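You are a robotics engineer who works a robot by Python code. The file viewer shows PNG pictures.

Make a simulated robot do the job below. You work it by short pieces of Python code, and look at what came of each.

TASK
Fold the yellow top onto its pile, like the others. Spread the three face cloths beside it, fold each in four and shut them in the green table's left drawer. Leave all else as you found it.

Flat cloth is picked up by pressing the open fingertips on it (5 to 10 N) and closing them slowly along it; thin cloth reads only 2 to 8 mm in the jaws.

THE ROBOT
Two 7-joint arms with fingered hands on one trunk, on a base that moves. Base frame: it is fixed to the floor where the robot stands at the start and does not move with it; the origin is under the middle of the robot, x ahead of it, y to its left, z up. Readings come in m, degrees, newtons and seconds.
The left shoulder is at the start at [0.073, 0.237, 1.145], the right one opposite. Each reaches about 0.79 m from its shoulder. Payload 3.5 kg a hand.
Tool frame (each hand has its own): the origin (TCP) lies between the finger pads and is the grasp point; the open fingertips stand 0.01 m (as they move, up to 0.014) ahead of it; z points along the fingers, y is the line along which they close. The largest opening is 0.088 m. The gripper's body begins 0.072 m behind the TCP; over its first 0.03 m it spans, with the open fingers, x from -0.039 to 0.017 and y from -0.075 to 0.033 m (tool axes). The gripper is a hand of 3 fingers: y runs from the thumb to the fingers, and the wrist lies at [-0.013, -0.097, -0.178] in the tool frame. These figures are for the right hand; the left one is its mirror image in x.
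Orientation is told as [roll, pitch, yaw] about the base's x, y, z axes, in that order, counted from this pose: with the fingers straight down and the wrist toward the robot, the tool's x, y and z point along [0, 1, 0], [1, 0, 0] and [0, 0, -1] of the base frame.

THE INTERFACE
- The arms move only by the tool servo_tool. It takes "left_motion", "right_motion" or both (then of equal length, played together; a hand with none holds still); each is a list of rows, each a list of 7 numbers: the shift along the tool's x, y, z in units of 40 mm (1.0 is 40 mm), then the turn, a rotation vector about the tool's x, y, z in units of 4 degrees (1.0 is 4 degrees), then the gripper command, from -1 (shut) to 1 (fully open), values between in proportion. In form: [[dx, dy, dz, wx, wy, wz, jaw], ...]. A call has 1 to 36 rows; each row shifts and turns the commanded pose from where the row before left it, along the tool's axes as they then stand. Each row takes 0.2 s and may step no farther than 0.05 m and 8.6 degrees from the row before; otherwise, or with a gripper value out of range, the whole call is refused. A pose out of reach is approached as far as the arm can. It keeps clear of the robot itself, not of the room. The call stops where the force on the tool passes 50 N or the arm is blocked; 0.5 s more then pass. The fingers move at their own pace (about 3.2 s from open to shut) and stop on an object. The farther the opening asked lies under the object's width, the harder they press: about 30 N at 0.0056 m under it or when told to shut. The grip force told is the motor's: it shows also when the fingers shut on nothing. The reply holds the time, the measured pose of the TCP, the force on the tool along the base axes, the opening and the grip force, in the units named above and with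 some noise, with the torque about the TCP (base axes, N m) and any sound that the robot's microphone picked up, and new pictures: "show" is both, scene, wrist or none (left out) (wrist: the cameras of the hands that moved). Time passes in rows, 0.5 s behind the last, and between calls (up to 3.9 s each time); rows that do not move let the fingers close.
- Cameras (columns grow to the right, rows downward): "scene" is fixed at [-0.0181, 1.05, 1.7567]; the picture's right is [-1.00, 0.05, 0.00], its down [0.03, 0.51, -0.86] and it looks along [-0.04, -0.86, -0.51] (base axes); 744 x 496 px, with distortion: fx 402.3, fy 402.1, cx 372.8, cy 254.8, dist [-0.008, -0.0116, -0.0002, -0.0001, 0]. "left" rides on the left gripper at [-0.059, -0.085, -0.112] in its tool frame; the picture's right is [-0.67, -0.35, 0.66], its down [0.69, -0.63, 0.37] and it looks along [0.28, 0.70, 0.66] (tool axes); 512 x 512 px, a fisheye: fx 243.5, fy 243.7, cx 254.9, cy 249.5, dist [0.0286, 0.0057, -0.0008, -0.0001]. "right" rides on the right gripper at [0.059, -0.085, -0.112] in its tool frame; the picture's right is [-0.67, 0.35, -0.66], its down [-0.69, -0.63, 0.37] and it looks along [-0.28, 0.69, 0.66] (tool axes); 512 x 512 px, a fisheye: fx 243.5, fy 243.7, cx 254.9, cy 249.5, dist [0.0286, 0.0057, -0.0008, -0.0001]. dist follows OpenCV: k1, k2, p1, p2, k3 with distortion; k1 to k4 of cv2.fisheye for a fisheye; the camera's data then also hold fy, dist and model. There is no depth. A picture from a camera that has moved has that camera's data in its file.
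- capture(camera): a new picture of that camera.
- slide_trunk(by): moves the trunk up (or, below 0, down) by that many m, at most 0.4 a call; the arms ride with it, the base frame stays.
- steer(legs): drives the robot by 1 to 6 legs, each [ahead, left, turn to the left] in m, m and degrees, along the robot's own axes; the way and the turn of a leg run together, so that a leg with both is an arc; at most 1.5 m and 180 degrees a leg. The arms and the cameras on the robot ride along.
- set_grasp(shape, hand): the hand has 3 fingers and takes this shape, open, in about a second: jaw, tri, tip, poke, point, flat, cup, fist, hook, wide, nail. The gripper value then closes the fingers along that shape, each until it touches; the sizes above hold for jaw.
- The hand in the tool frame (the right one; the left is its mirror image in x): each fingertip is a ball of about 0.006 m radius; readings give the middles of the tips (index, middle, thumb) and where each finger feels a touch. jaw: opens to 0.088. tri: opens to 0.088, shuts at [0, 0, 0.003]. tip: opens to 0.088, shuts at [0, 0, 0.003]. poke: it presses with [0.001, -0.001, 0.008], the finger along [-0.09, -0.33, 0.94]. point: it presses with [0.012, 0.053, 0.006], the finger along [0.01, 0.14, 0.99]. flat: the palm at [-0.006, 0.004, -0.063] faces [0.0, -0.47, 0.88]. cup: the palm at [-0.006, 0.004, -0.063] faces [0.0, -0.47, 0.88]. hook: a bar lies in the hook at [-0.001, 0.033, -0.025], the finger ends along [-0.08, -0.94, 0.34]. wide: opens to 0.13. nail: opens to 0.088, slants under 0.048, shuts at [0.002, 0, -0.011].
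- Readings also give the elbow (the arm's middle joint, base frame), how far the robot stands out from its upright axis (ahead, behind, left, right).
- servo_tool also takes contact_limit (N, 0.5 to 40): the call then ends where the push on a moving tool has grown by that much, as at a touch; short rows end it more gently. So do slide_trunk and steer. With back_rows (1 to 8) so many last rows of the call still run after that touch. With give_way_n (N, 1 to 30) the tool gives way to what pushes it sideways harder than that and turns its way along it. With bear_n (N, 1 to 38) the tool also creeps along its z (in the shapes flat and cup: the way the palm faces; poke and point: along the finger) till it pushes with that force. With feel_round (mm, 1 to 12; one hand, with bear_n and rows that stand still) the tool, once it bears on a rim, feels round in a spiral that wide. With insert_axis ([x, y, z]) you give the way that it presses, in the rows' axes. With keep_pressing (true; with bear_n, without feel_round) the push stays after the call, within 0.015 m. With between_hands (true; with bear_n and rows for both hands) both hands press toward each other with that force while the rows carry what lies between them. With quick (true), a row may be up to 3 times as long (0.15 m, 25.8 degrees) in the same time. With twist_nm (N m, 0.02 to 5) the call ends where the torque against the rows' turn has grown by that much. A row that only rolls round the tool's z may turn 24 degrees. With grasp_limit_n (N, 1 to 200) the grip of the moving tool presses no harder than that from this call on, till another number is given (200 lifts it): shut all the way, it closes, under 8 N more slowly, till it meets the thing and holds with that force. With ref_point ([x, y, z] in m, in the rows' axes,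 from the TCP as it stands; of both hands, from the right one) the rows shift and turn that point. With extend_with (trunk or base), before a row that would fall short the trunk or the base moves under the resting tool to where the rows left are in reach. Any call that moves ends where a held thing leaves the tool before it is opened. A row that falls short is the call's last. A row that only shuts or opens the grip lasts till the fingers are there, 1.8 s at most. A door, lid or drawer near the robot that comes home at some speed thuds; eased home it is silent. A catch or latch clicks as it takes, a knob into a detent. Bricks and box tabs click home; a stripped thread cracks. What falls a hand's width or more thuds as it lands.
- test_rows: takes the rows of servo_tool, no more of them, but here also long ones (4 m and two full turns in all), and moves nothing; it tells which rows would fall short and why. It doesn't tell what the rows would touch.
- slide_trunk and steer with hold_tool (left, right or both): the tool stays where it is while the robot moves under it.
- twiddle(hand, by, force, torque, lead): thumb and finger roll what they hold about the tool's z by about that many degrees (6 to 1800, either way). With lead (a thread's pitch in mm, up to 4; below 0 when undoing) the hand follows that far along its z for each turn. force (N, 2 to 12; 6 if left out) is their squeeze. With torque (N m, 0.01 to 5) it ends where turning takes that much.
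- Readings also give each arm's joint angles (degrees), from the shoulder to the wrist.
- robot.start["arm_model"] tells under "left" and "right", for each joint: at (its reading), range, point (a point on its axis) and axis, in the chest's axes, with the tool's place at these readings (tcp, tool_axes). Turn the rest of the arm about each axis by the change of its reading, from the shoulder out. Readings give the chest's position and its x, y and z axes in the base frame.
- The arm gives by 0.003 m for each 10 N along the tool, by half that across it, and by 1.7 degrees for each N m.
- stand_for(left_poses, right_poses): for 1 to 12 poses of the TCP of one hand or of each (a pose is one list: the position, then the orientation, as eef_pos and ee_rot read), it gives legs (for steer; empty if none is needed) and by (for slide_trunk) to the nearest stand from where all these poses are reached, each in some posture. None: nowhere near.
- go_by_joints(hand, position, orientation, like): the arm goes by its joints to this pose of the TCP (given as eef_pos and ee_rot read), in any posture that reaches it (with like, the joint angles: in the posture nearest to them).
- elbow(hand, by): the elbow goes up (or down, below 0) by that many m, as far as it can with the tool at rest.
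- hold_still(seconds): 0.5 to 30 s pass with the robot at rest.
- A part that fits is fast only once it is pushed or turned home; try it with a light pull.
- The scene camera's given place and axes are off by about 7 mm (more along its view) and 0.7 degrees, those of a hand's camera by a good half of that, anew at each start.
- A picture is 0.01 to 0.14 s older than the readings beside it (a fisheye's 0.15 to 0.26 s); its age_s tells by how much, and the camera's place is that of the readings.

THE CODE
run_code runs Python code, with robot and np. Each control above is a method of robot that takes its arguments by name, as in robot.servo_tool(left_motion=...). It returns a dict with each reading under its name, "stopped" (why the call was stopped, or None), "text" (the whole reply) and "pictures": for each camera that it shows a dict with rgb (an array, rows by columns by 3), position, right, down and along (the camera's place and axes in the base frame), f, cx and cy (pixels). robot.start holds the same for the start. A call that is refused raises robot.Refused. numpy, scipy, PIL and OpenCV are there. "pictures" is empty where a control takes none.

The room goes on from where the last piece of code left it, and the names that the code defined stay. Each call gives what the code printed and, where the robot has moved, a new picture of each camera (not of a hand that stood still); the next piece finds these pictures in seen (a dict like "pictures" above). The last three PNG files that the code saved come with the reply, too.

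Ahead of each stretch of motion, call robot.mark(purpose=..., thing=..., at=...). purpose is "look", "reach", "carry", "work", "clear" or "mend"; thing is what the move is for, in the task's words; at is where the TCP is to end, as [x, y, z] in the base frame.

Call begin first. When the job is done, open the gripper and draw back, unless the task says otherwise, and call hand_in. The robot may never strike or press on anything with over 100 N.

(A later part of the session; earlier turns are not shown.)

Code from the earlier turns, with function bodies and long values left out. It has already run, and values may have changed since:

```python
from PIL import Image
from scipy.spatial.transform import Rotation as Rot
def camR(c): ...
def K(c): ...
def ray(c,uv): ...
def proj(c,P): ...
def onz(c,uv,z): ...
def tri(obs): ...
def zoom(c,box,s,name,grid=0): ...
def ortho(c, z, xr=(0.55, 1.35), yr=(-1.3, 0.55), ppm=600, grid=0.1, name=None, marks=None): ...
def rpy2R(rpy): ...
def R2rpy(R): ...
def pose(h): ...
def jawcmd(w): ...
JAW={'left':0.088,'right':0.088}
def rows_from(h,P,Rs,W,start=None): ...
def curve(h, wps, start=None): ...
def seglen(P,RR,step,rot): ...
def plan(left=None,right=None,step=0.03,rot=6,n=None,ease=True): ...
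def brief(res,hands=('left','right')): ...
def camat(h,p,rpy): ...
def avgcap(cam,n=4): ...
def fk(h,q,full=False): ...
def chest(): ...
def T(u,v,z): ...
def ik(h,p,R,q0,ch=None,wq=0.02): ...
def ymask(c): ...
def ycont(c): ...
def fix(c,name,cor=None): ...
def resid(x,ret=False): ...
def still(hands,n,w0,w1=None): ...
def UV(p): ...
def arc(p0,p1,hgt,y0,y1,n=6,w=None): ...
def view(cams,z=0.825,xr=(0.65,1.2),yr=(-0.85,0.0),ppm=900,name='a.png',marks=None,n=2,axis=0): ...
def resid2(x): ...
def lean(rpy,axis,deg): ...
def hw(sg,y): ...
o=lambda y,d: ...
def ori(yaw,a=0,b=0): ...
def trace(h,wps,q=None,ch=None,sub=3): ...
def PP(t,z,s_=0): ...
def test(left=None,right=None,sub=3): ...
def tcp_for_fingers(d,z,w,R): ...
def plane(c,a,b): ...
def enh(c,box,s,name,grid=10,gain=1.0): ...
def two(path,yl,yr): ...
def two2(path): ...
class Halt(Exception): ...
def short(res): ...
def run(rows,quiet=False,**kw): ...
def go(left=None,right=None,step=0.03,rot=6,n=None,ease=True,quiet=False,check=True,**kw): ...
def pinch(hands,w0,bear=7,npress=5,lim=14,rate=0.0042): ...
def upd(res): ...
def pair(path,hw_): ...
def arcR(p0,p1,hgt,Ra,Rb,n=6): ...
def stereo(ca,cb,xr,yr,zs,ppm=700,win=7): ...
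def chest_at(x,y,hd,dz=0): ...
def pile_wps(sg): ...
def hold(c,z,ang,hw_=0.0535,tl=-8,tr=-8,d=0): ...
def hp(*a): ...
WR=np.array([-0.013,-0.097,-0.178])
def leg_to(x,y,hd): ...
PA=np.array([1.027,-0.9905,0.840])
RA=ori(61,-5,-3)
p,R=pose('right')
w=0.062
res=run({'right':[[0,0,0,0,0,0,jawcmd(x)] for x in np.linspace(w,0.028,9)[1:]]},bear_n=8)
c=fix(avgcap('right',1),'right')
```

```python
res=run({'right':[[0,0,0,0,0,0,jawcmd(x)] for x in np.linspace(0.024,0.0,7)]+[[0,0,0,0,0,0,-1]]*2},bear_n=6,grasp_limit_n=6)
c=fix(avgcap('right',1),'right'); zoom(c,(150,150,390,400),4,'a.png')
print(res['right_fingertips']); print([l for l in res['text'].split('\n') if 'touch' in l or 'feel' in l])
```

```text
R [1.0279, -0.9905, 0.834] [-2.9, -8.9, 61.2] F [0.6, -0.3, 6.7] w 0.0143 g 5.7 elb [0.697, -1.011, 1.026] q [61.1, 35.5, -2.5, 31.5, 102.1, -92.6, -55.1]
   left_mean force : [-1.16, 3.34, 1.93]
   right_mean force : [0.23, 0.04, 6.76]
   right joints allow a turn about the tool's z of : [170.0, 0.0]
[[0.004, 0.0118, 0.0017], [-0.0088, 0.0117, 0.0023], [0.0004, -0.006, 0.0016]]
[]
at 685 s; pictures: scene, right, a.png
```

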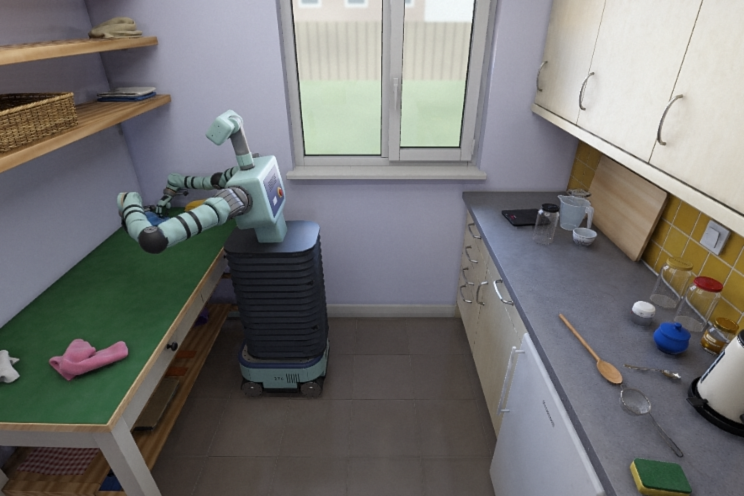

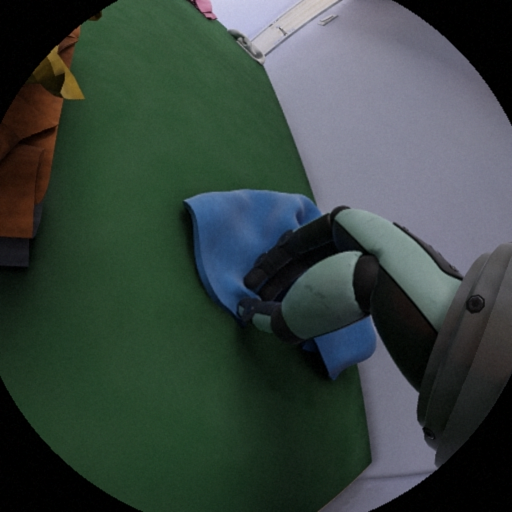

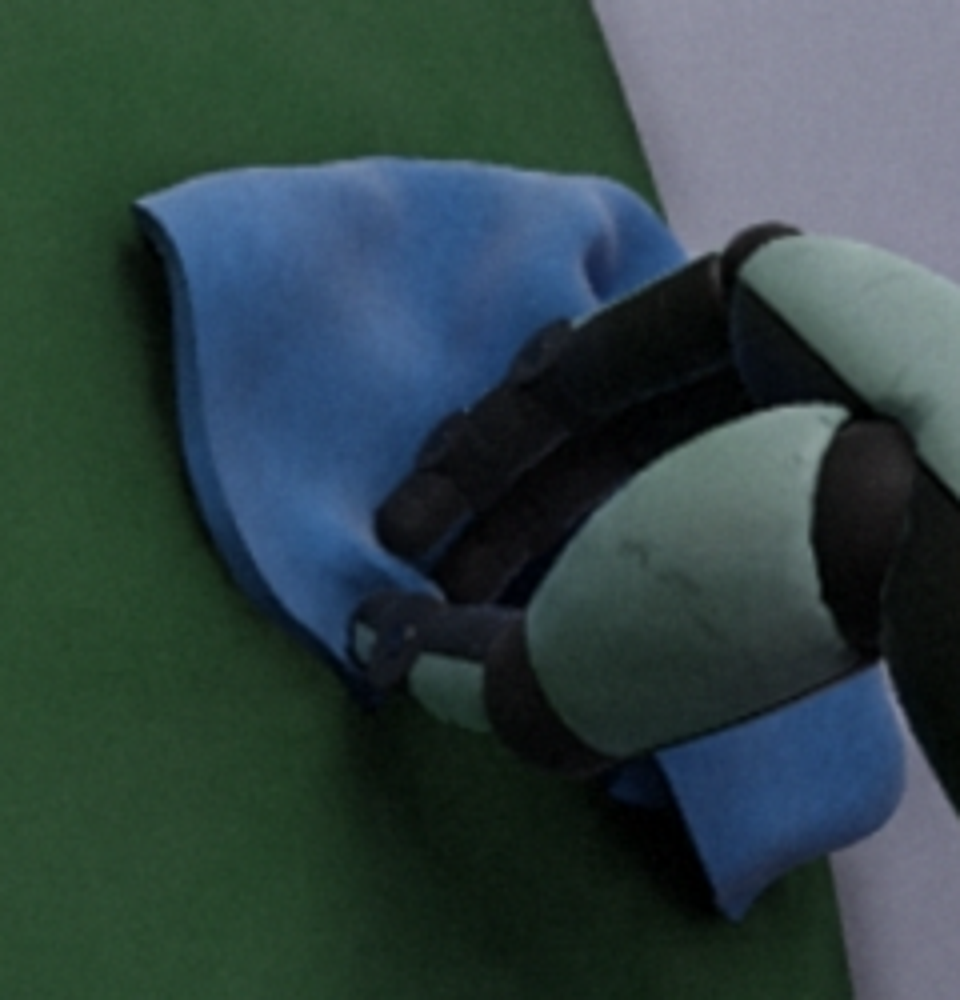

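```python
JAW['right']=0.0
p,R=pose('right')
robot.mark(purpose='carry',thing='blue face cloth',at=[0.88,-0.68,1.15])
res=go(right=[(p+[0,0.002,0.012],None,0),(p+[0,0.022,0.06],ori(59,-7,-3),0)],step=0.009)
print(res['right_fingertips'])
```

```text
R [1.0274, -0.9679, 0.8924] [-3.1, -6.9, 59.1] F [1.8, 0.4, 1.1] w 0.0105 g 5.7 elb [0.685, -1.024, 1.019] q [58.2, 37.9, -4.9, 50.9, 102.2, -96.7, -35.3]
   right joints allow a turn about the tool's z of : [170.0, -20.0]
[[0.0044, 0.0097, 0.0022], [-0.0095, 0.0102, 0.0022], [0.0001, -0.004, 0.0]]
at 688 s; pictures: scene, right
```

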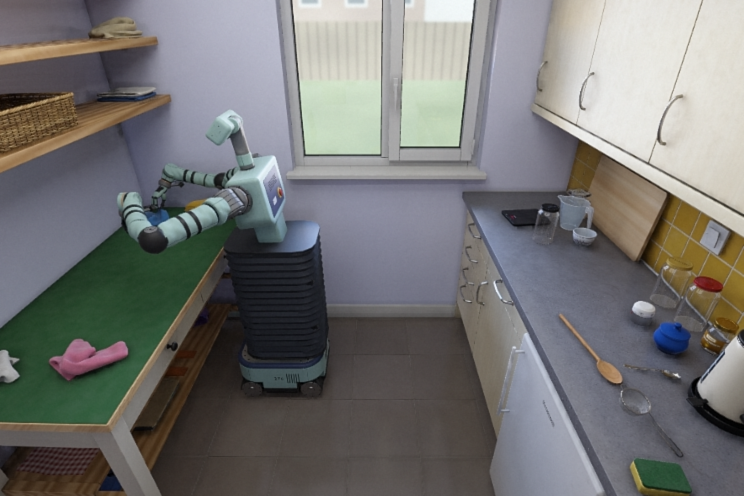

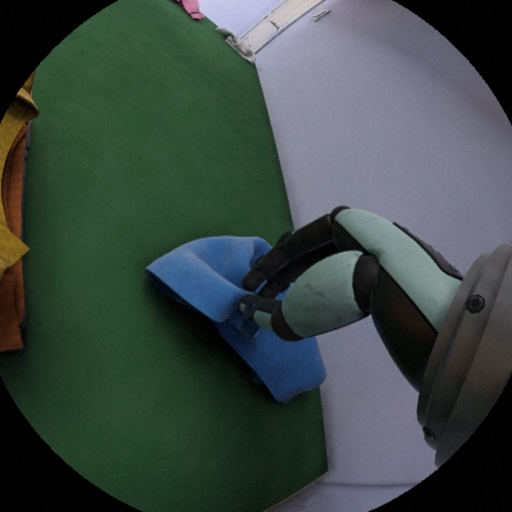

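```python
res=go(right=[([1.035,-0.93,0.98],ori(57,-8,-3),0),([1.03,-0.85,1.08],ori(52,-18),0),([1.0,-0.76,1.15],ori(47,-27),0),([0.96,-0.70,1.18],ori(45,-30),0)],step=0.022)
print(res['right_fingertips'])
```

```text
R [0.9597, -0.7005, 1.1808] [-0.1, -30.1, 45.1] F [0.2, 2.3, 2.5] w 0.0075 g 6.3 elb [0.728, -0.983, 1.073] q [72.5, 34.1, -15.3, 102.3, 85.8, -89.0, 36.7]
   right joints allow a turn about the tool's z of : [90.0, -110.0]
[[0.0045, 0.0099, 0.0026], [-0.0093, 0.0097, 0.0027], [0.0001, -0.0039, 0.0011]]
at 693 s; pictures: scene, right
```

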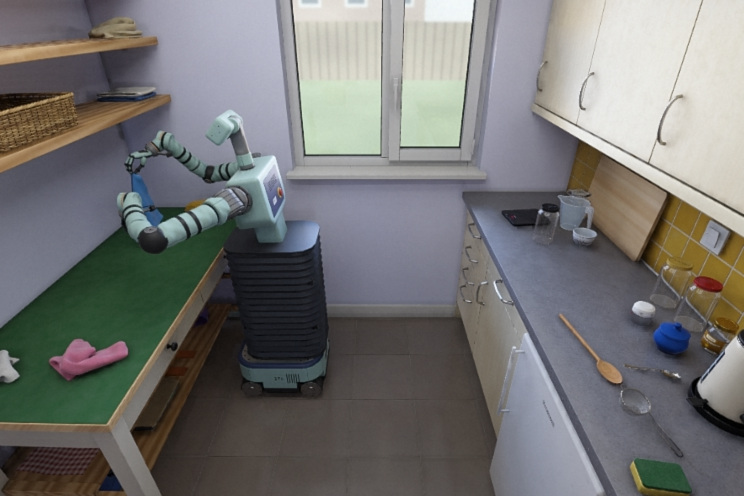

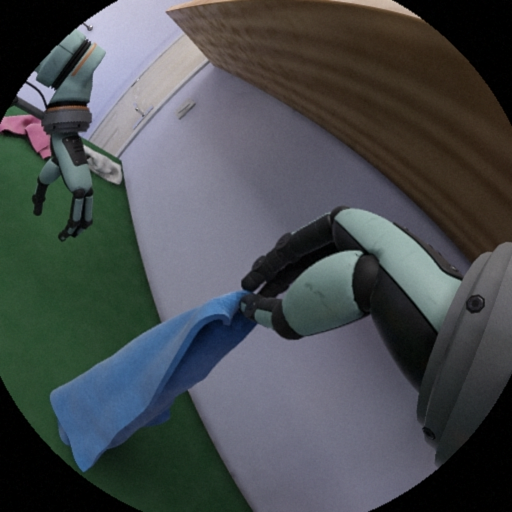

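```python
cl4=fix(avgcap('left',3),'left'); cr4=fix(avgcap('right',3),'right')
Image.fromarray(cl4['rgb']).resize((1024,1024),Image.BICUBIC).save('a.png')
enh(cr4,(30,270,270,490),4,'b.png',grid=20);
```

```text
at 698 s; pictures: a.png, b.png
```

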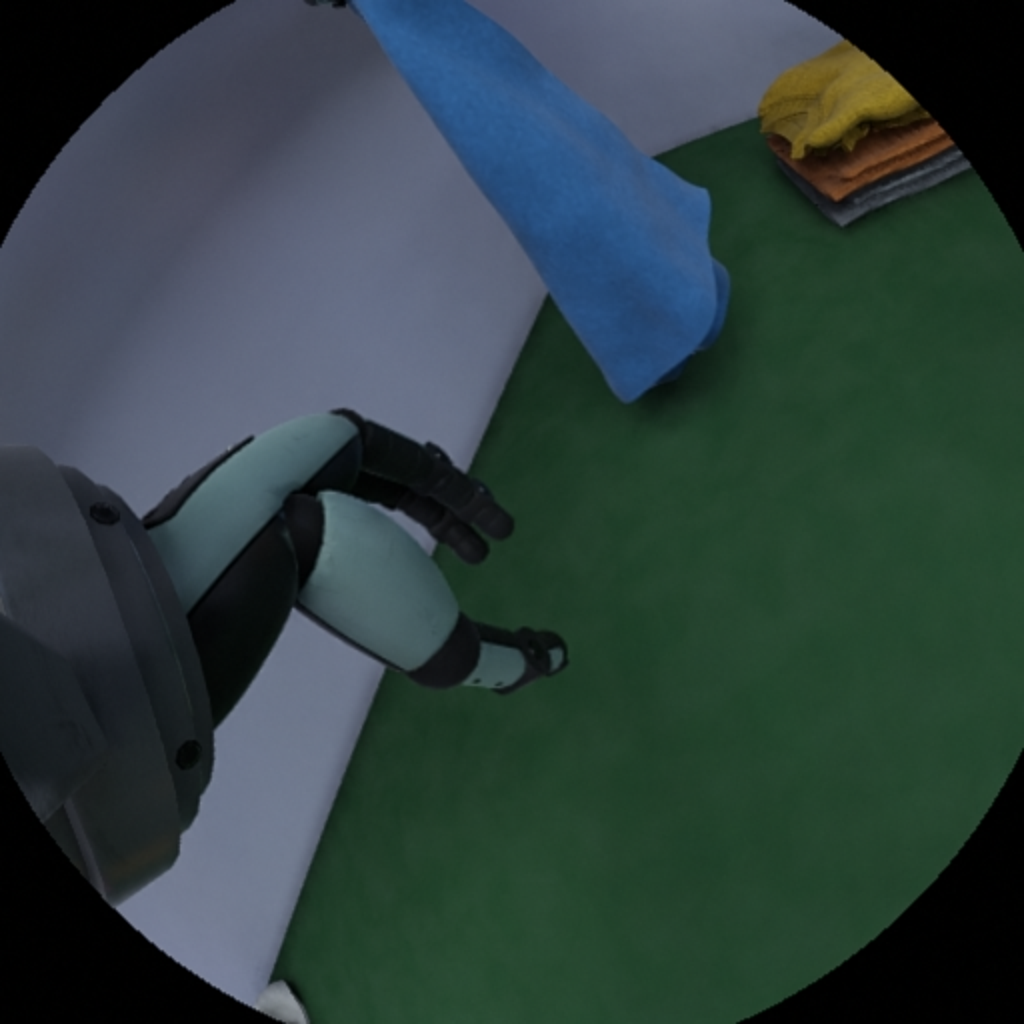

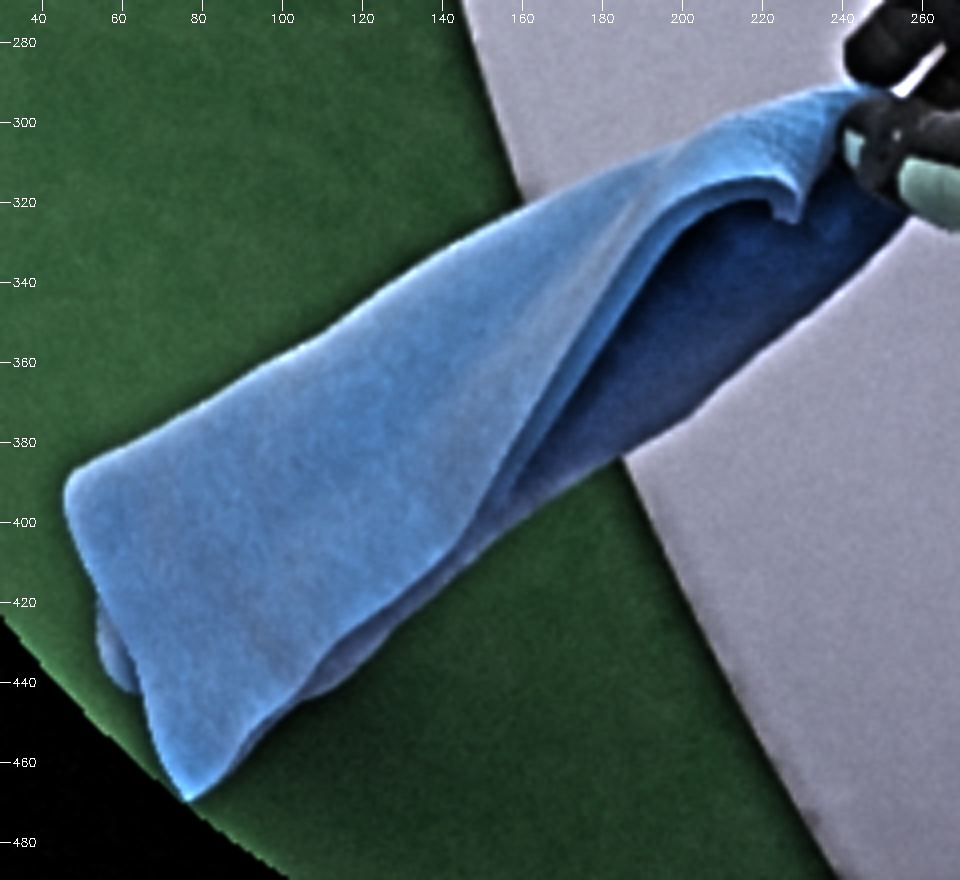

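```python
print('B',tri([(cl4,(354,95)),(cr4,(76,470))]))
print('fold',tri([(cl4,(314,200)),(cr4,(46,391))]))
print('loop',tri([(cl4,(364,137)),(cr4,(56,438))]))
enh(cl4,(270,50,400,220),6,'a.png',grid=10,gain=1.3)
cs_=fix(avgcap('scene',3),'scene'); enh(cs_,(100,140,200,240),9,'b.png',grid=10);
```

```text
B (array([ 0.9082, -0.7597,  0.9397]), array([0.0015, 0.0015]))
fold (array([ 0.9488, -0.6383,  0.8791]), array([0.0345, 0.0345]))
loop (array([ 0.9115, -0.7195,  0.8942]), array([0.0018, 0.0018]))
at 698 s; pictures: a.png, b.png
```

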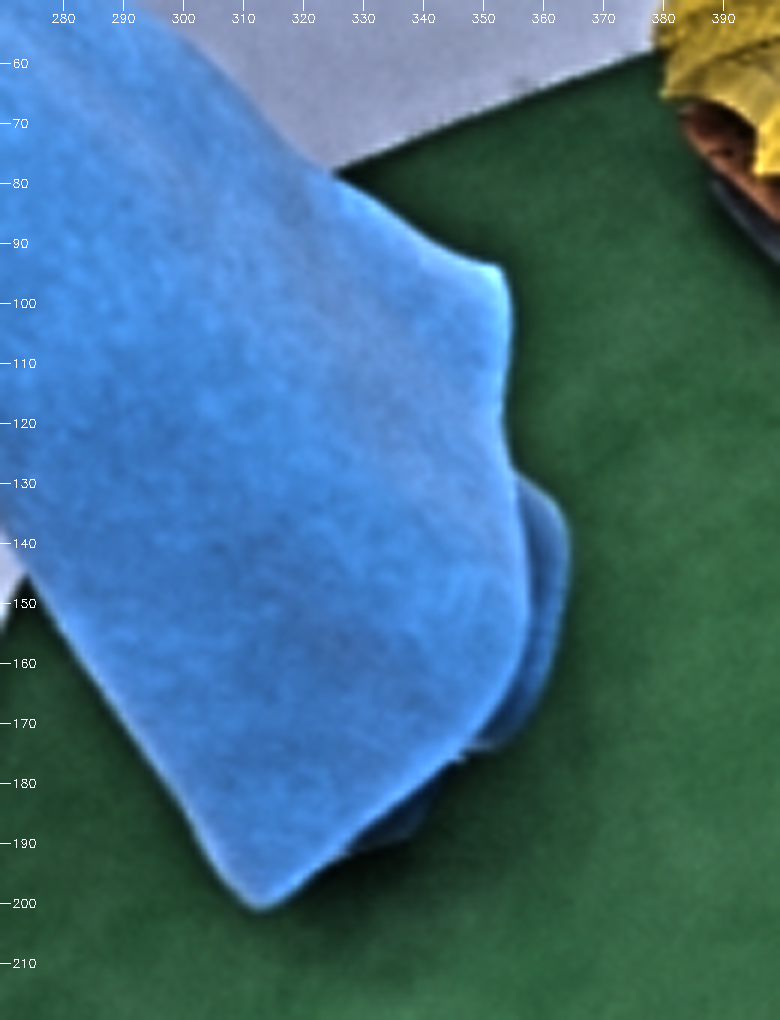

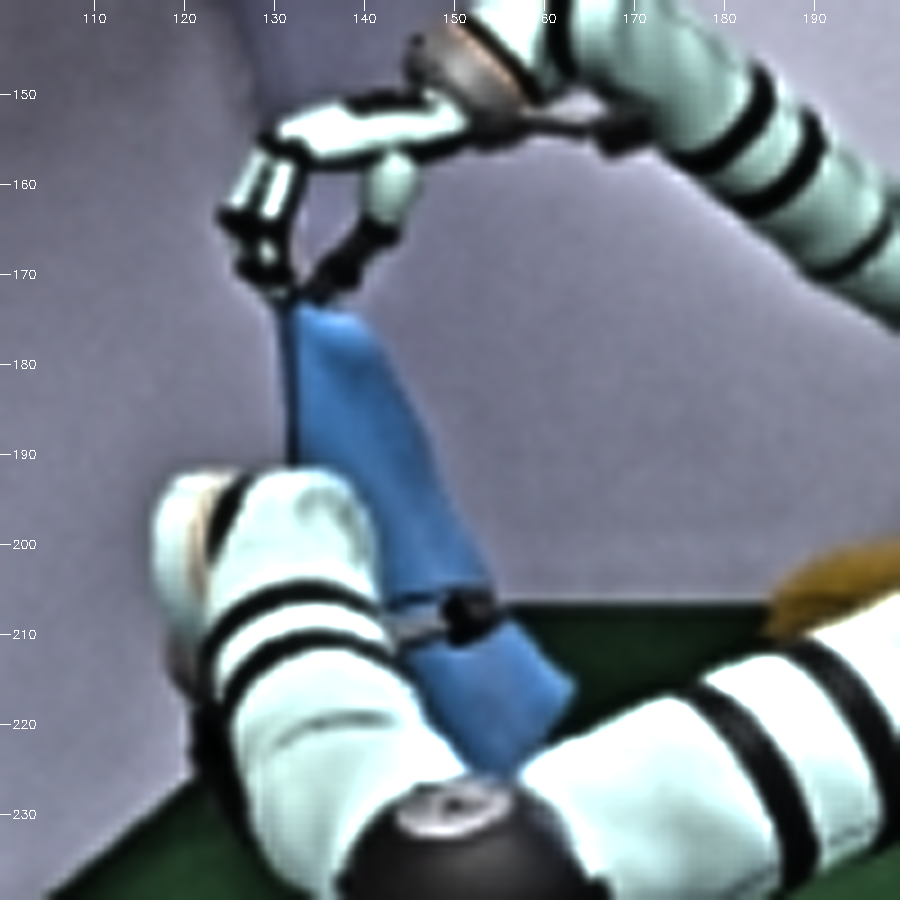

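```python
Rh=ori(-10,-30); Ph=np.array([0.99,-0.59,1.19])
Bp=Ph+Rot.from_euler('z',-55,degrees=True).apply([-0.0515,-0.059,-0.241]); print(Bp)
Rg=ori(-55,0,55); zt=Rg[:,2]; print(zt)
Lw=[([0.85,-0.49,1.0],ori(-45,-3,20),0.045),([0.825,-0.57,1.0],ori(-52,0,42),0.045),(Bp-0.085*zt,Rg,0.045)]
Rw=[([0.97,-0.67,1.185],ori(28,-30),0),([0.985,-0.62,1.19],ori(6,-30),0),(Ph,Rh,0)]
Lw2=[(Bp+0.015*zt,Rg,0.045),([0.82,-0.60,1.02],ori(-75,0,40),0),([0.78,-0.58,1.12],ori(-90,0,15),0),([0.78,-0.55,1.02],ori(-90,0,10),0),([0.78,-0.74,0.85],ori(-90,0,10),0)]
Rw2=[(Ph,Rh,0),([0.995,-0.59,1.16],ori(40,-22),0),([1.0,-0.58,1.13],ori(80,-15),0),([1.0,-0.55,1.02],ori(80,-10),0),([1.0,-0.74,0.845],ori(80,-5),0)]
trace('left',Lw+Lw2); trace('right',Rw+Rw2)
print(test(Lw+Lw2,Rw+Rw2)['text'][:600])
```

```text
[ 0.9121 -0.5817  0.949 ]
[ 0.671   0.4698 -0.5736]
[ 0.85 -0.49  1.  ] [ 70.  73. -52. 137.  79. -87.  61.] err 0.0 elb [ 0.67 -0.17  1.14] wr [ 0.74 -0.45  1.17] cam [ 0.72 -0.49  1.08]
[ 0.825 -0.57   1.   ] [  98.   51.  -83.  141.   75. -113.   87.] err 0.0 elb [ 0.76 -0.29  1.2 ] wr [ 0.68 -0.56  1.14] cam [ 0.68 -0.58  1.04]
[ 0.855 -0.622  0.998] [ 107.   37.  -94.  130.   70. -117.   90.] err 0.0 elb [ 0.77 -0.37  1.22] wr [ 0.69 -0.62  1.11] cam [ 0.7  -0.62  1.01]
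[ 0.922 -0.575  0.94 ] [  84.   46.  -85.  122.   45. -101.   65.] err 0.0 elb [ 0.76 -0.29  1.12] wr [ 0.75 -0.57  1.05] cam [ 0.77 -0.58  0.96]
[ 0.82 -0.6   1.02] [ 88.  58. -69. 141.  68. -88.  50.] err 0.0 elb [ 0.74 -0.25  1.17] wr [ 0.69 -0.53  1.16] cam [ 0.68 -0.55  1.07]
[ 0.78 -0.58  1.12] [ 96.  71. -53. 128. 125. -74.  12.] err 0.0 elb [ 0.7  -0.21  1.23] wr [ 0.75 -0.48  1.3 ] cam [ 0.69 -0.49  1.21]
[ 0.78 -0.55  1.02] [ 76.  73. -52. 132. 115. -68.   5.] err 0.0 elb [ 0.68 -0.18  1.16] wr [ 0.76 -0.45  1.2 ] cam [ 0.7  -0.46  1.12]
[ 0.78 -0.74  0.85] [ 70.  29. -71. 108.  72. -66.  21.] err 0.0 elb [ 0.75 -0.36  1.02] wr [ 0.76 -0.64  1.03] cam [ 0.7  -0.65  0.95]
[ 0.97  -0.67   1.185] [ 83.  39. -34. 104.  70. -87.  65.] err 0.0 elb [ 0.74 -0.98  1.13] wr [ 0.82 -0.76  1.29] cam [ 0.83 -0.68  1.24]
[ 0.985 -0.62   1.19 ] [ 101.   31.  -54.   94.   66. -105.  100.] err 0.0 elb [ 0.75 -0.91  1.2 ] wr [ 0.81 -0.65  1.3 ] cam [ 0.85 -0.57  1.24]
[ 0.99 -0.59  1.19] [ 114.   23.  -68.   80.   76. -115.  121.] err 0.0 elb [ 0.75 -0.85  1.25] wr [ 0.82 -0.57  1.3 ] cam [ 0.87 -0.51  1.24]
[ 0.99 -0.59  1.19] [ 117.   24.  -73.   80.   78. -112.  122.] err 0.0 elb [ 0.74 -0.85  1.26] wr [ 0.82 -0.57  1.3 ] cam [ 0.87 -0.51  1.24]
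[ 0.995 -0.59   1.16 ] [ 99.  36. -55.  83.  84. -66.  49.] err 0.0 elb [ 0.75 -0.94  1.19] wr [ 0.88 -0.7   1.29] cam [ 0.86 -0.62  1.23]
[ 1.   -0.58  1.13] [ 96.  14. -24.  45. 112. -96. -12.] err 0.0 elb [ 0.76 -0.84  1.16] wr [ 0.99 -0.72  1.28] cam [ 0.92 -0.68  1.22]
[ 1.   -0.55  1.02] [ 88.   6. -24.  42. 100. -90. -18.] err 0.0 elb [ 0.75 -0.82  1.1 ] wr [ 0.99 -0.68  1.18] cam [ 0.92 -0.64  1.12]
[ 1.    -0.74   0.845] [ 63.  19. -20.  51. 100. -94. -36.] err 0.0 elb [ 0.71 -0.92  1.  ] wr [ 0.99 -0.85  1.01] cam [ 0.93 -0.82  0.95]
24 rows: ['every row is in reach']
every row is in reach
left fingertips at the last pose, as now bent (base frame): [[0.775, -0.766, 0.845], [0.789, -0.766, 0.849], [0.78, -0.713, 0.847]]
right fingertips at the last pose, as now bent (base frame): [[0.997, -0.73, 0.843], [1.011, -0.733, 0.843], [1.0, -0.745, 0.844]]
at 698 s; pictures: scene
```

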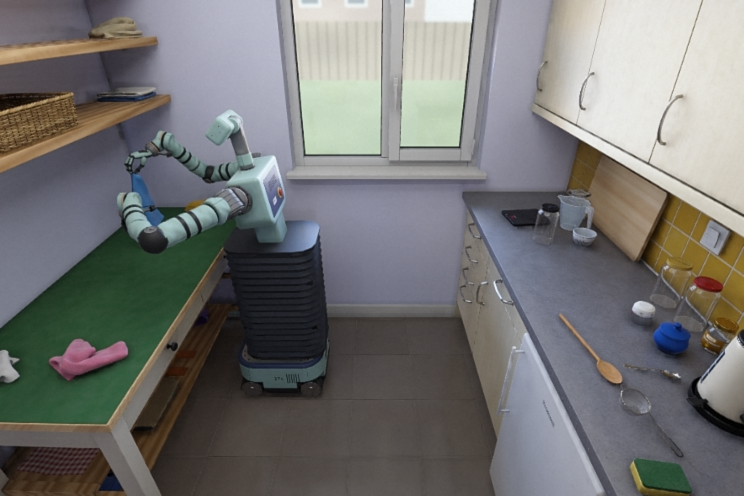

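```python
Ph=np.array([1.0,-0.61,1.19]); Bp=Ph+Rot.from_euler('z',-55,degrees=True).apply([-0.0515,-0.059,-0.241])
Lw=[([0.865,-0.50,1.0],ori(-45,-3,20),0.045),([0.845,-0.59,1.0],ori(-52,0,42),0.045),(Bp-0.085*zt,Rg,0.045)]
Rw=[([0.975,-0.675,1.185],ori(28,-30),0),([0.992,-0.635,1.19],ori(6,-30),0),(Ph,Rh,0)]
robot.mark(purpose='reach',thing='blue face cloth',at=Bp.round(3).tolist())
res=go(Lw,Rw,step=0.02,rot=4.5)
print(res['right_fingertips'])
```

```text
L [0.8647, -0.6417, 0.9983] [55.0, -0.2, -54.9] F [-3.4, 1.7, 1.2] w 0.0439 g 0.1 elb [0.778, -0.369, 1.124] q [88.4, 32.7, -76.2, 125.6, 67.9, -130.0, 78.5]
R [1.0001, -0.6096, 1.1905] [0.1, -29.9, -9.9] F [0.2, 1.3, 0.4] w 0.0075 g 5.9 elb [0.755, -0.822, 1.14] q [94.5, 10.0, -36.4, 81.4, 51.5, -129.3, 103.6]
   left joints allow a turn about the tool's z of : [50.0, -110.0]
   right joints allow a turn about the tool's z of : [40.0, -130.0]
[[0.005, 0.0096, 0.0029], [-0.0093, 0.0097, 0.0027], [-0.0013, -0.0045, 0.0016]]
at 702 s; pictures: scene, right, left
```

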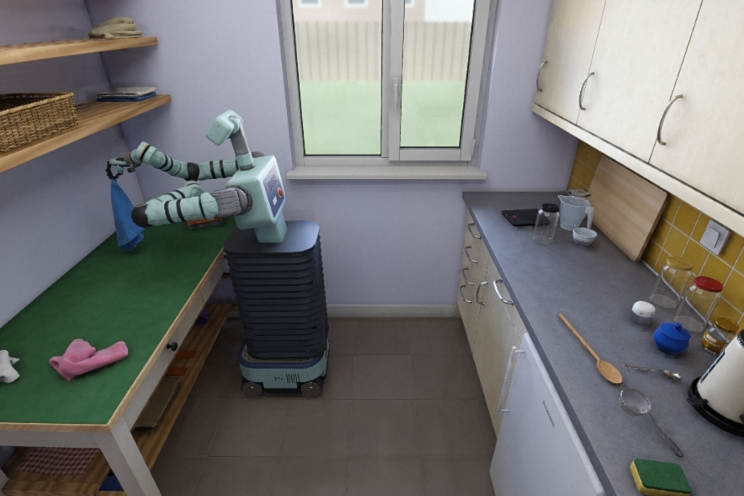

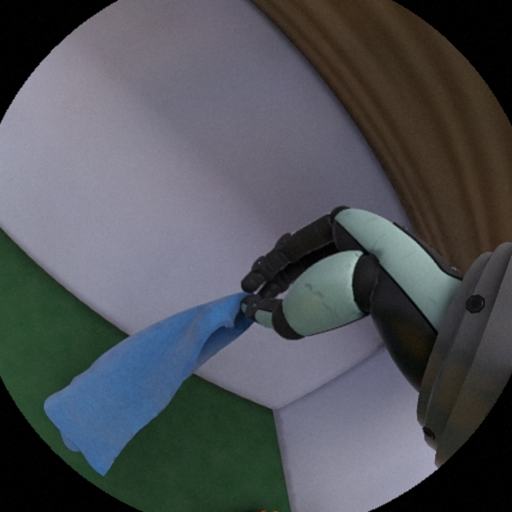

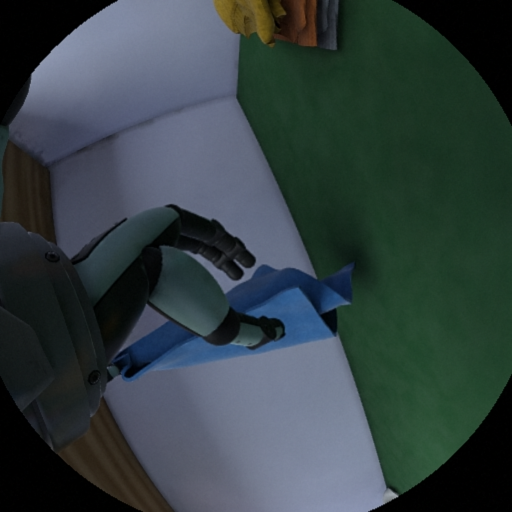

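```python
cl5=fix(avgcap('left',3),'left'); cr5=fix(avgcap('right',3),'right')
enh(cl5,(200,230,370,380),6,'a.png',grid=10,gain=1.4)
enh(cr5,(30,270,270,490),4,'b.png',grid=20);
cs5=fix(avgcap('scene',2),'scene'); enh(cs5,(95,160,175,260),9,'c.png',grid=10);
```

```text
at 703 s; pictures: a.png, b.png, c.png
```

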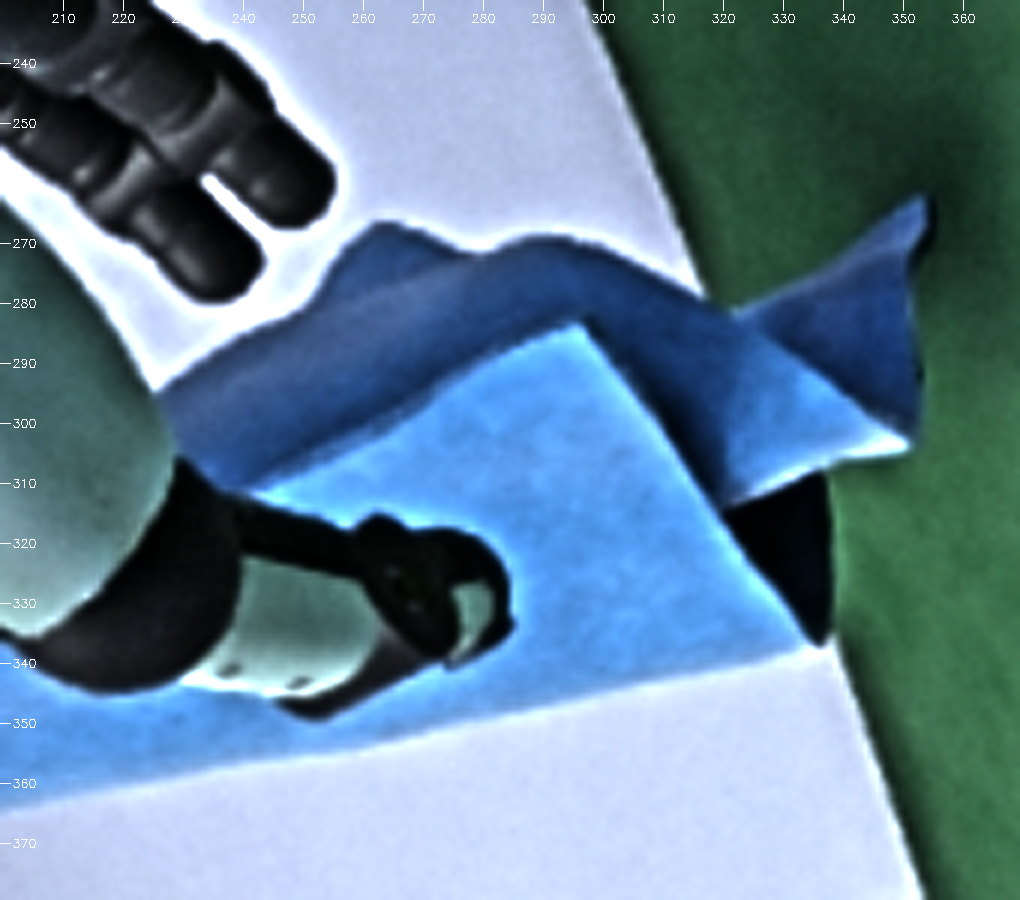

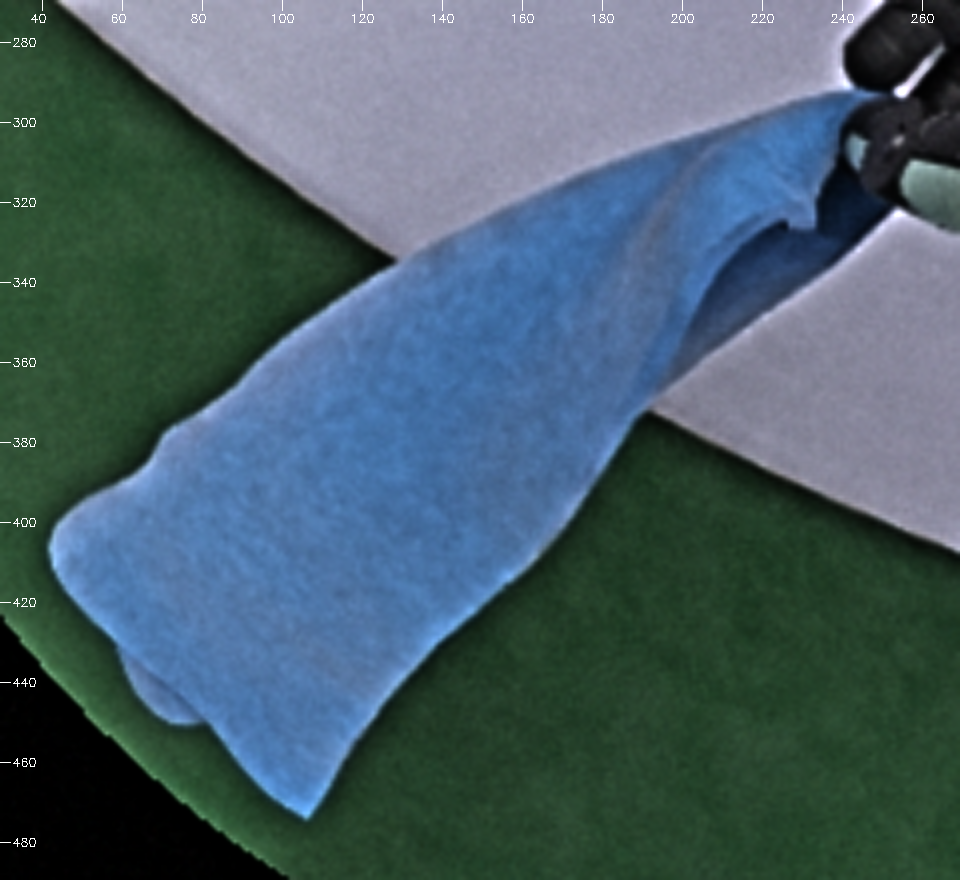

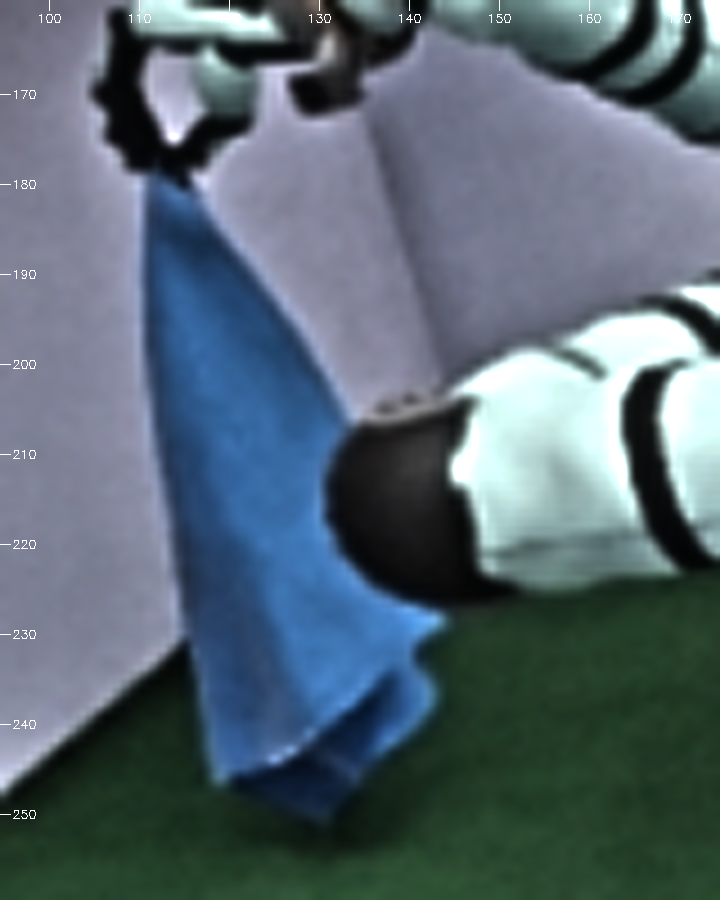

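```python
def epi(ca,uva,cb,poly):
    # best match of pixel uva in ca with a polyline in cb
    poly=np.array(poly,float); pts=np.concatenate([np.linspace(poly[i],poly[i+1],25) for i in range(len(poly)-1)])
    r=[tri([(ca,uva),(cb,q)]) for q in pts]; i=int(np.argmin([x[1].sum() for x in r])); return r[i][0],r[i][1],pts[i]
B,e=tri([(cl5,(296.5,283)),(cr5,(106,474))]); print('B',B,e)
eBC=[(106,474),(92,462),(81,448),(60,432),(43,412)]; eBA=[(106,474),(127,443),(162,412),(188,376),(205,340)]
for uv in [(308,298),(320,314),(335,336)]: print('BC',epi(cl5,uv,cr5,eBC))
for uv in [(285,287),(268,298),(245,310)]: print('BA',epi(cl5,uv,cr5,eBA))
print('loop',tri([(cl5,(351,304)),(cr5,(74,450))]))
print('C',tri([(cl5,(353,263)),(cs5,(130,251))]))
p,R=pose('left'); print((B-p)@R)
```

```text
B [ 0.9255 -0.633   0.9532] [0.0013 0.0013]
BC (array([ 0.9354, -0.6159,  0.9461]), array([0., 0.]), array([ 91.5417, 461.4167]))
BC (array([ 0.9518, -0.5929,  0.9357]), array([0.0002, 0.0002]), array([ 72.25  , 441.3333]))
BC (array([ 0.9696, -0.5585,  0.9233]), array([0.0002, 0.0002]), array([ 46.5417, 416.1667]))
BA (array([ 0.9391, -0.6348,  0.9626]), array([0.0002, 0.0002]), array([113.875, 462.375]))
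BA (array([ 0.9434, -0.6309,  0.9817]), array([0.0001, 0.0001]), array([118.25  , 455.9167]))
BA (array([ 0.953 , -0.6278,  1.0069]), array([0.0001, 0.0001]), array([127., 443.]))
loop (array([ 0.9461, -0.5967,  0.9041]), array([0.008, 0.008]))
C (array([ 1.0429, -0.6238,  0.8255]), array([0.0014, 0.0014]))
[-0.0056  0.0277  0.0708]
at 703 s; pictures: none, as the robot has not moved
```

```python
G=B+0.023*np.array([0.68,0.62,0.39]); Rg=ori(-46,8,58); zt=Rg[:,2]; print(G,Rg.round(2))
robot.mark(purpose='reach',thing='blue face cloth',at=G.round(3).tolist())
res=go(left=[(G-0.045*zt,Rg,0.038),(G-0.003*zt,Rg,0.038)],step=0.015)
c=fix(avgcap('left',1),'left'); enh(c,(170,210,370,400),5,'a.png',grid=20,gain=1.2);
```

```text
[ 0.9412 -0.6187  0.9622] [[ 0.46  0.69  0.56]
 [ 0.28 -0.71  0.64]
 [ 0.84 -0.14 -0.52]]
L [0.9394, -0.62, 0.9638] [58.2, 8.1, -45.8] F [-1.6, 0.1, 0.6] w 0.0384 g 0.0 elb [0.779, -0.377, 1.116] q [87.8, 30.7, -78.6, 106.5, 64.4, -120.9, 66.0]
   left joints allow a turn about the tool's z of : [140.0, -110.0]
at 705 s; pictures: scene, left, a.png
```

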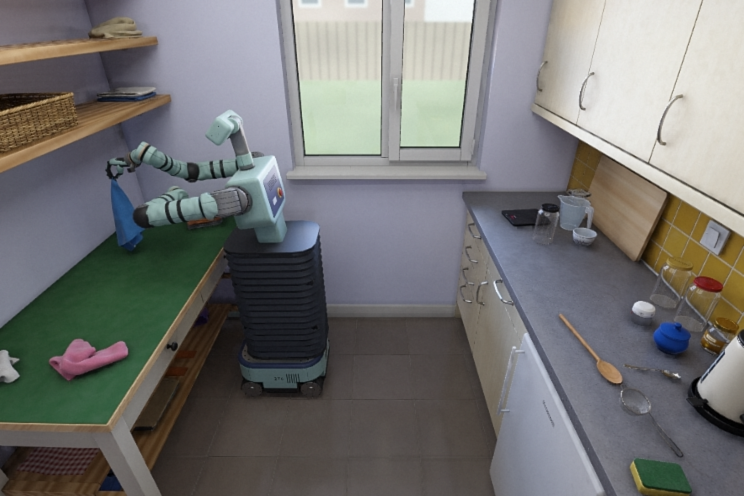

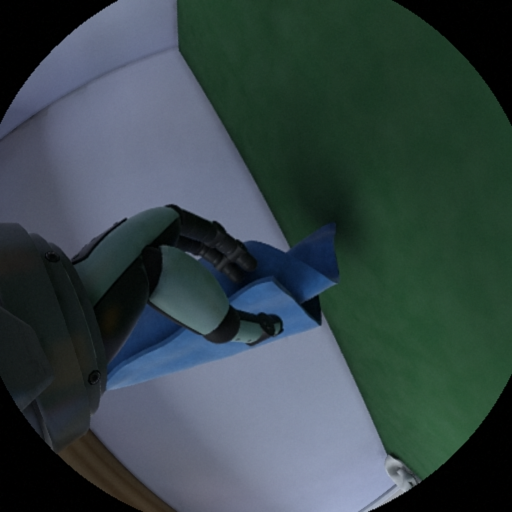

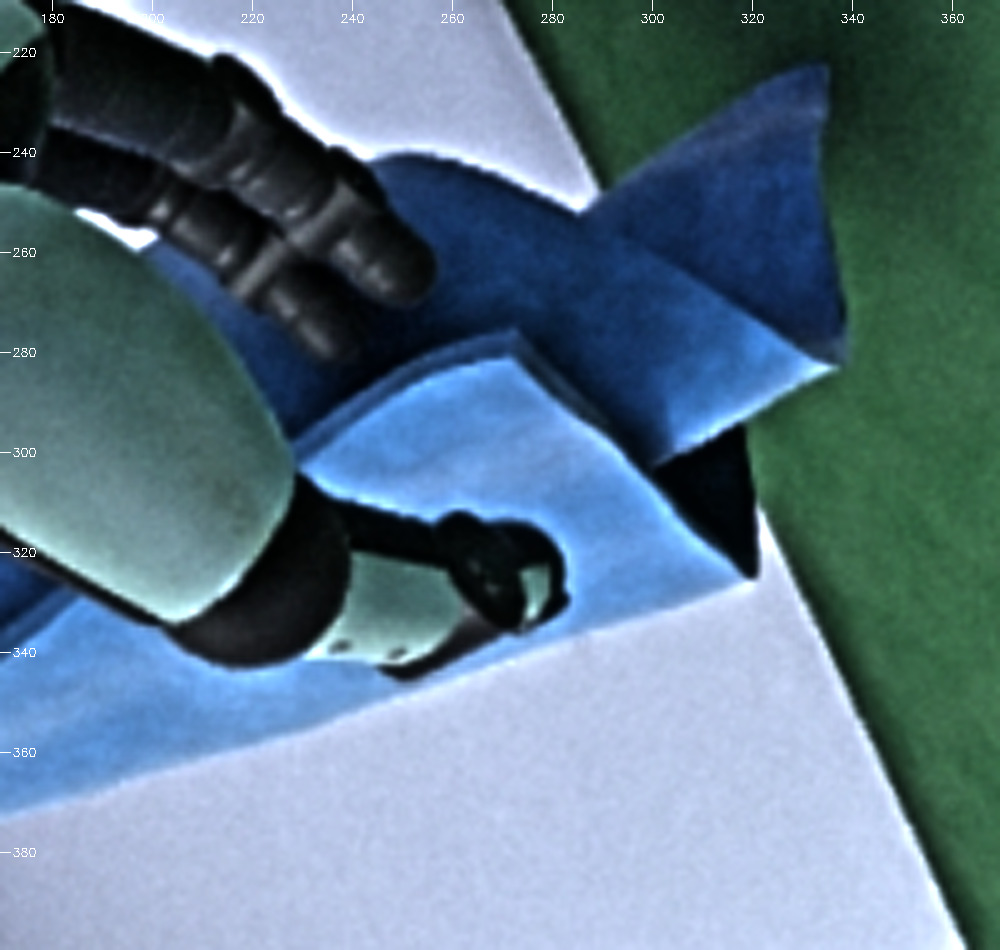

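```python
print(proj(c,np.array([B])))
cr6=fix(avgcap('right',1),'right'); enh(cr6,(30,370,190,500),6,'a.png',grid=20)
res=run(still(['left'],9,0.038,0.0),grasp_limit_n=7); res=run(still(['left'],2,0.0),quiet=True) if res['left_finger_force']<4 else res
print(res['left_fingertips'],res['left_width'],res['left_finger_force'])
```

```text
[[262.9869 265.486 ]]
L [0.9392, -0.6204, 0.964] [58.1, 8.1, -45.8] F [-1.9, 0.3, 0.7] w 0.0071 g 7.4 elb [0.779, -0.377, 1.116] q [87.9, 30.7, -78.6, 106.5, 64.5, -120.9, 66.1]
   left_mean force : [-1.76, 0.2, 0.59]
   right_mean force : [-0.18, 1.64, 0.64]
   left joints allow a turn about the tool's z of : [140.0, -110.0]
[[-0.0049, 0.0076, 0.0029], [0.0092, 0.0091, 0.0018], [-0.0006, -0.0063, 0.001]] 0.0071 7.4
at 710 s; pictures: scene, left, a.png
```

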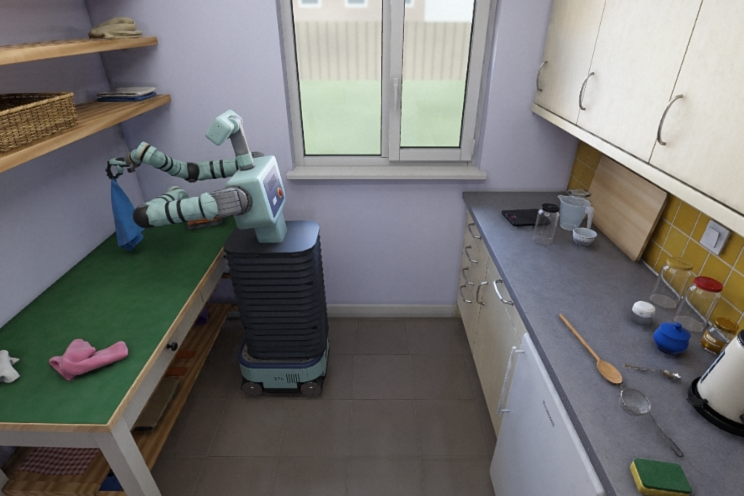

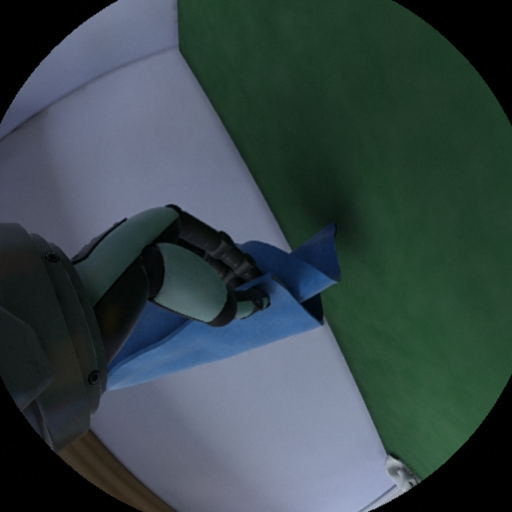

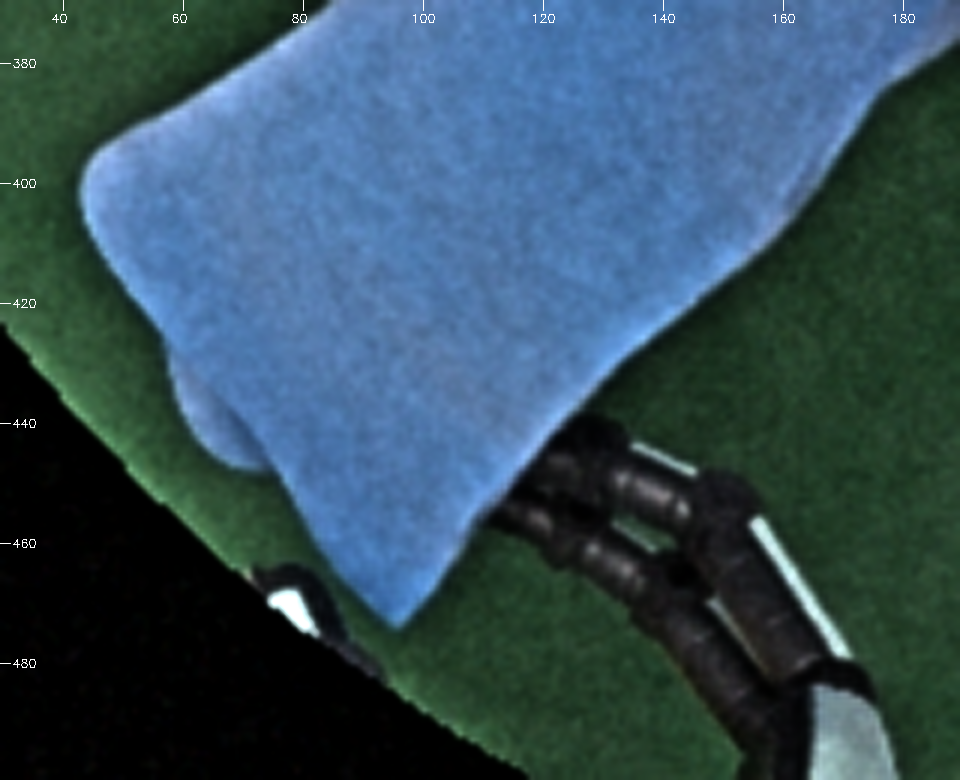

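```python
JAW['left']=0.0
def rel(pr,ang,r,dy=0): return np.array(pr)+[-r*np.sin(np.radians(ang)),dy,-r*np.cos(np.radians(ang))]
R1,R2,R3=[0.995,-0.60,1.19],[0.985,-0.585,1.165],[0.975,-0.575,1.13]
Lw=[(rel(R1,38,0.229,-0.003),ori(-62,5,45),0),(rel(R2,64,0.227),ori(-78,2,25),0),(rel(R3,90,0.227),ori(-90,0,8),0)]
Rw=[(R1,ori(18,-26),0),(R2,ori(48,-18,2),0),(R3,ori(75,-8,5),0)]
robot.mark(purpose='work',thing='blue face cloth',at=R3)
res=go(Lw,Rw,step=0.018,rot=4.5)
for h in ('left','right'): print(res[h+'_fingertips'])
```

```text
L [0.7484, -0.5744, 1.1299] [8.1, -0.1, -90.1] F [-0.3, 2.6, 0.2] w 0.0071 g 6.9 elb [0.708, -0.213, 1.201] q [88.3, 66.8, -39.2, 128.9, 134.1, -86.4, 22.8]
R [0.9752, -0.5765, 1.129] [4.8, -8.3, 74.8] F [0.9, 0.8, 1.5] w 0.0071 g 5.5 elb [0.758, -0.842, 1.151] q [94.9, 13.1, -22.6, 51.6, 109.8, -104.2, 6.0]
   left joints allow a turn about the tool's z of : [40.0, -140.0]
   right joints allow a turn about the tool's z of : [120.0, -20.0]
[[-0.0049, 0.0076, 0.0029], [0.0092, 0.0091, 0.0018], [-0.0013, -0.0052, 0.0012]]
[[0.005, 0.0096, 0.0029], [-0.0093, 0.0097, 0.0027], [0.0006, -0.0036, 0.0007]]
at 716 s; pictures: scene, right, left
```

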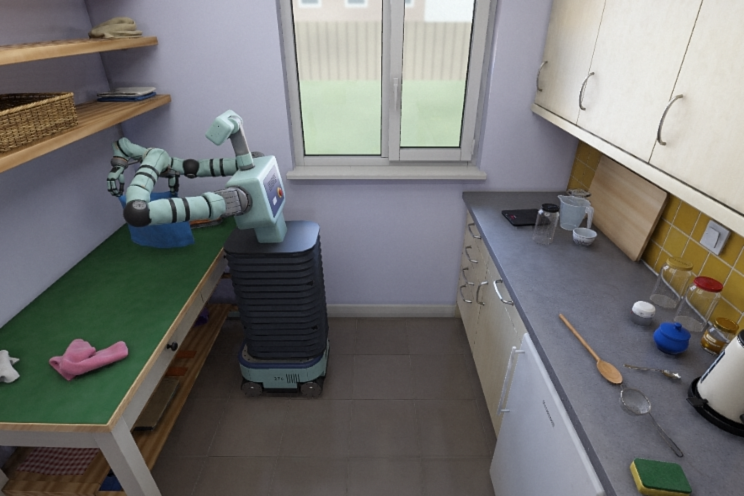

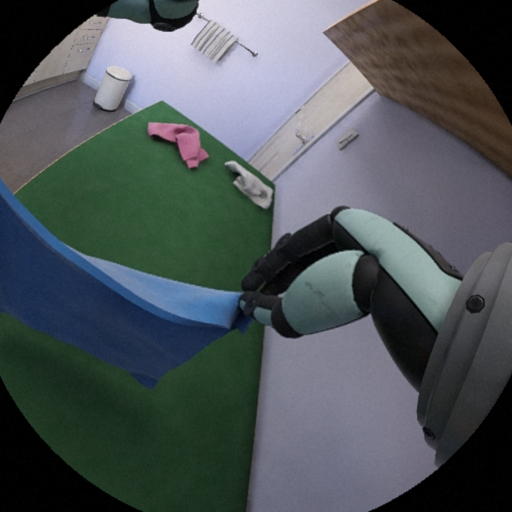

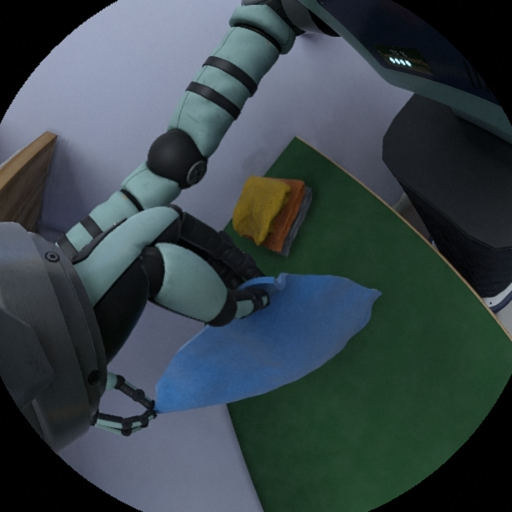

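```python
cl7=fix(avgcap('left',2),'left'); cr7=fix(avgcap('right',2),'right'); cs7=fix(avgcap('scene',3),'scene')
enh(cs7,(100,170,210,260),8,'a.png',grid=10); enh(cl7,(140,250,400,430),4,'b.png',grid=20,gain=1.3); enh(cr7,(0,170,280,400),3,'c.png',grid=20,gain=1.3);
```

```text
at 717 s; pictures: a.png, b.png, c.png
```

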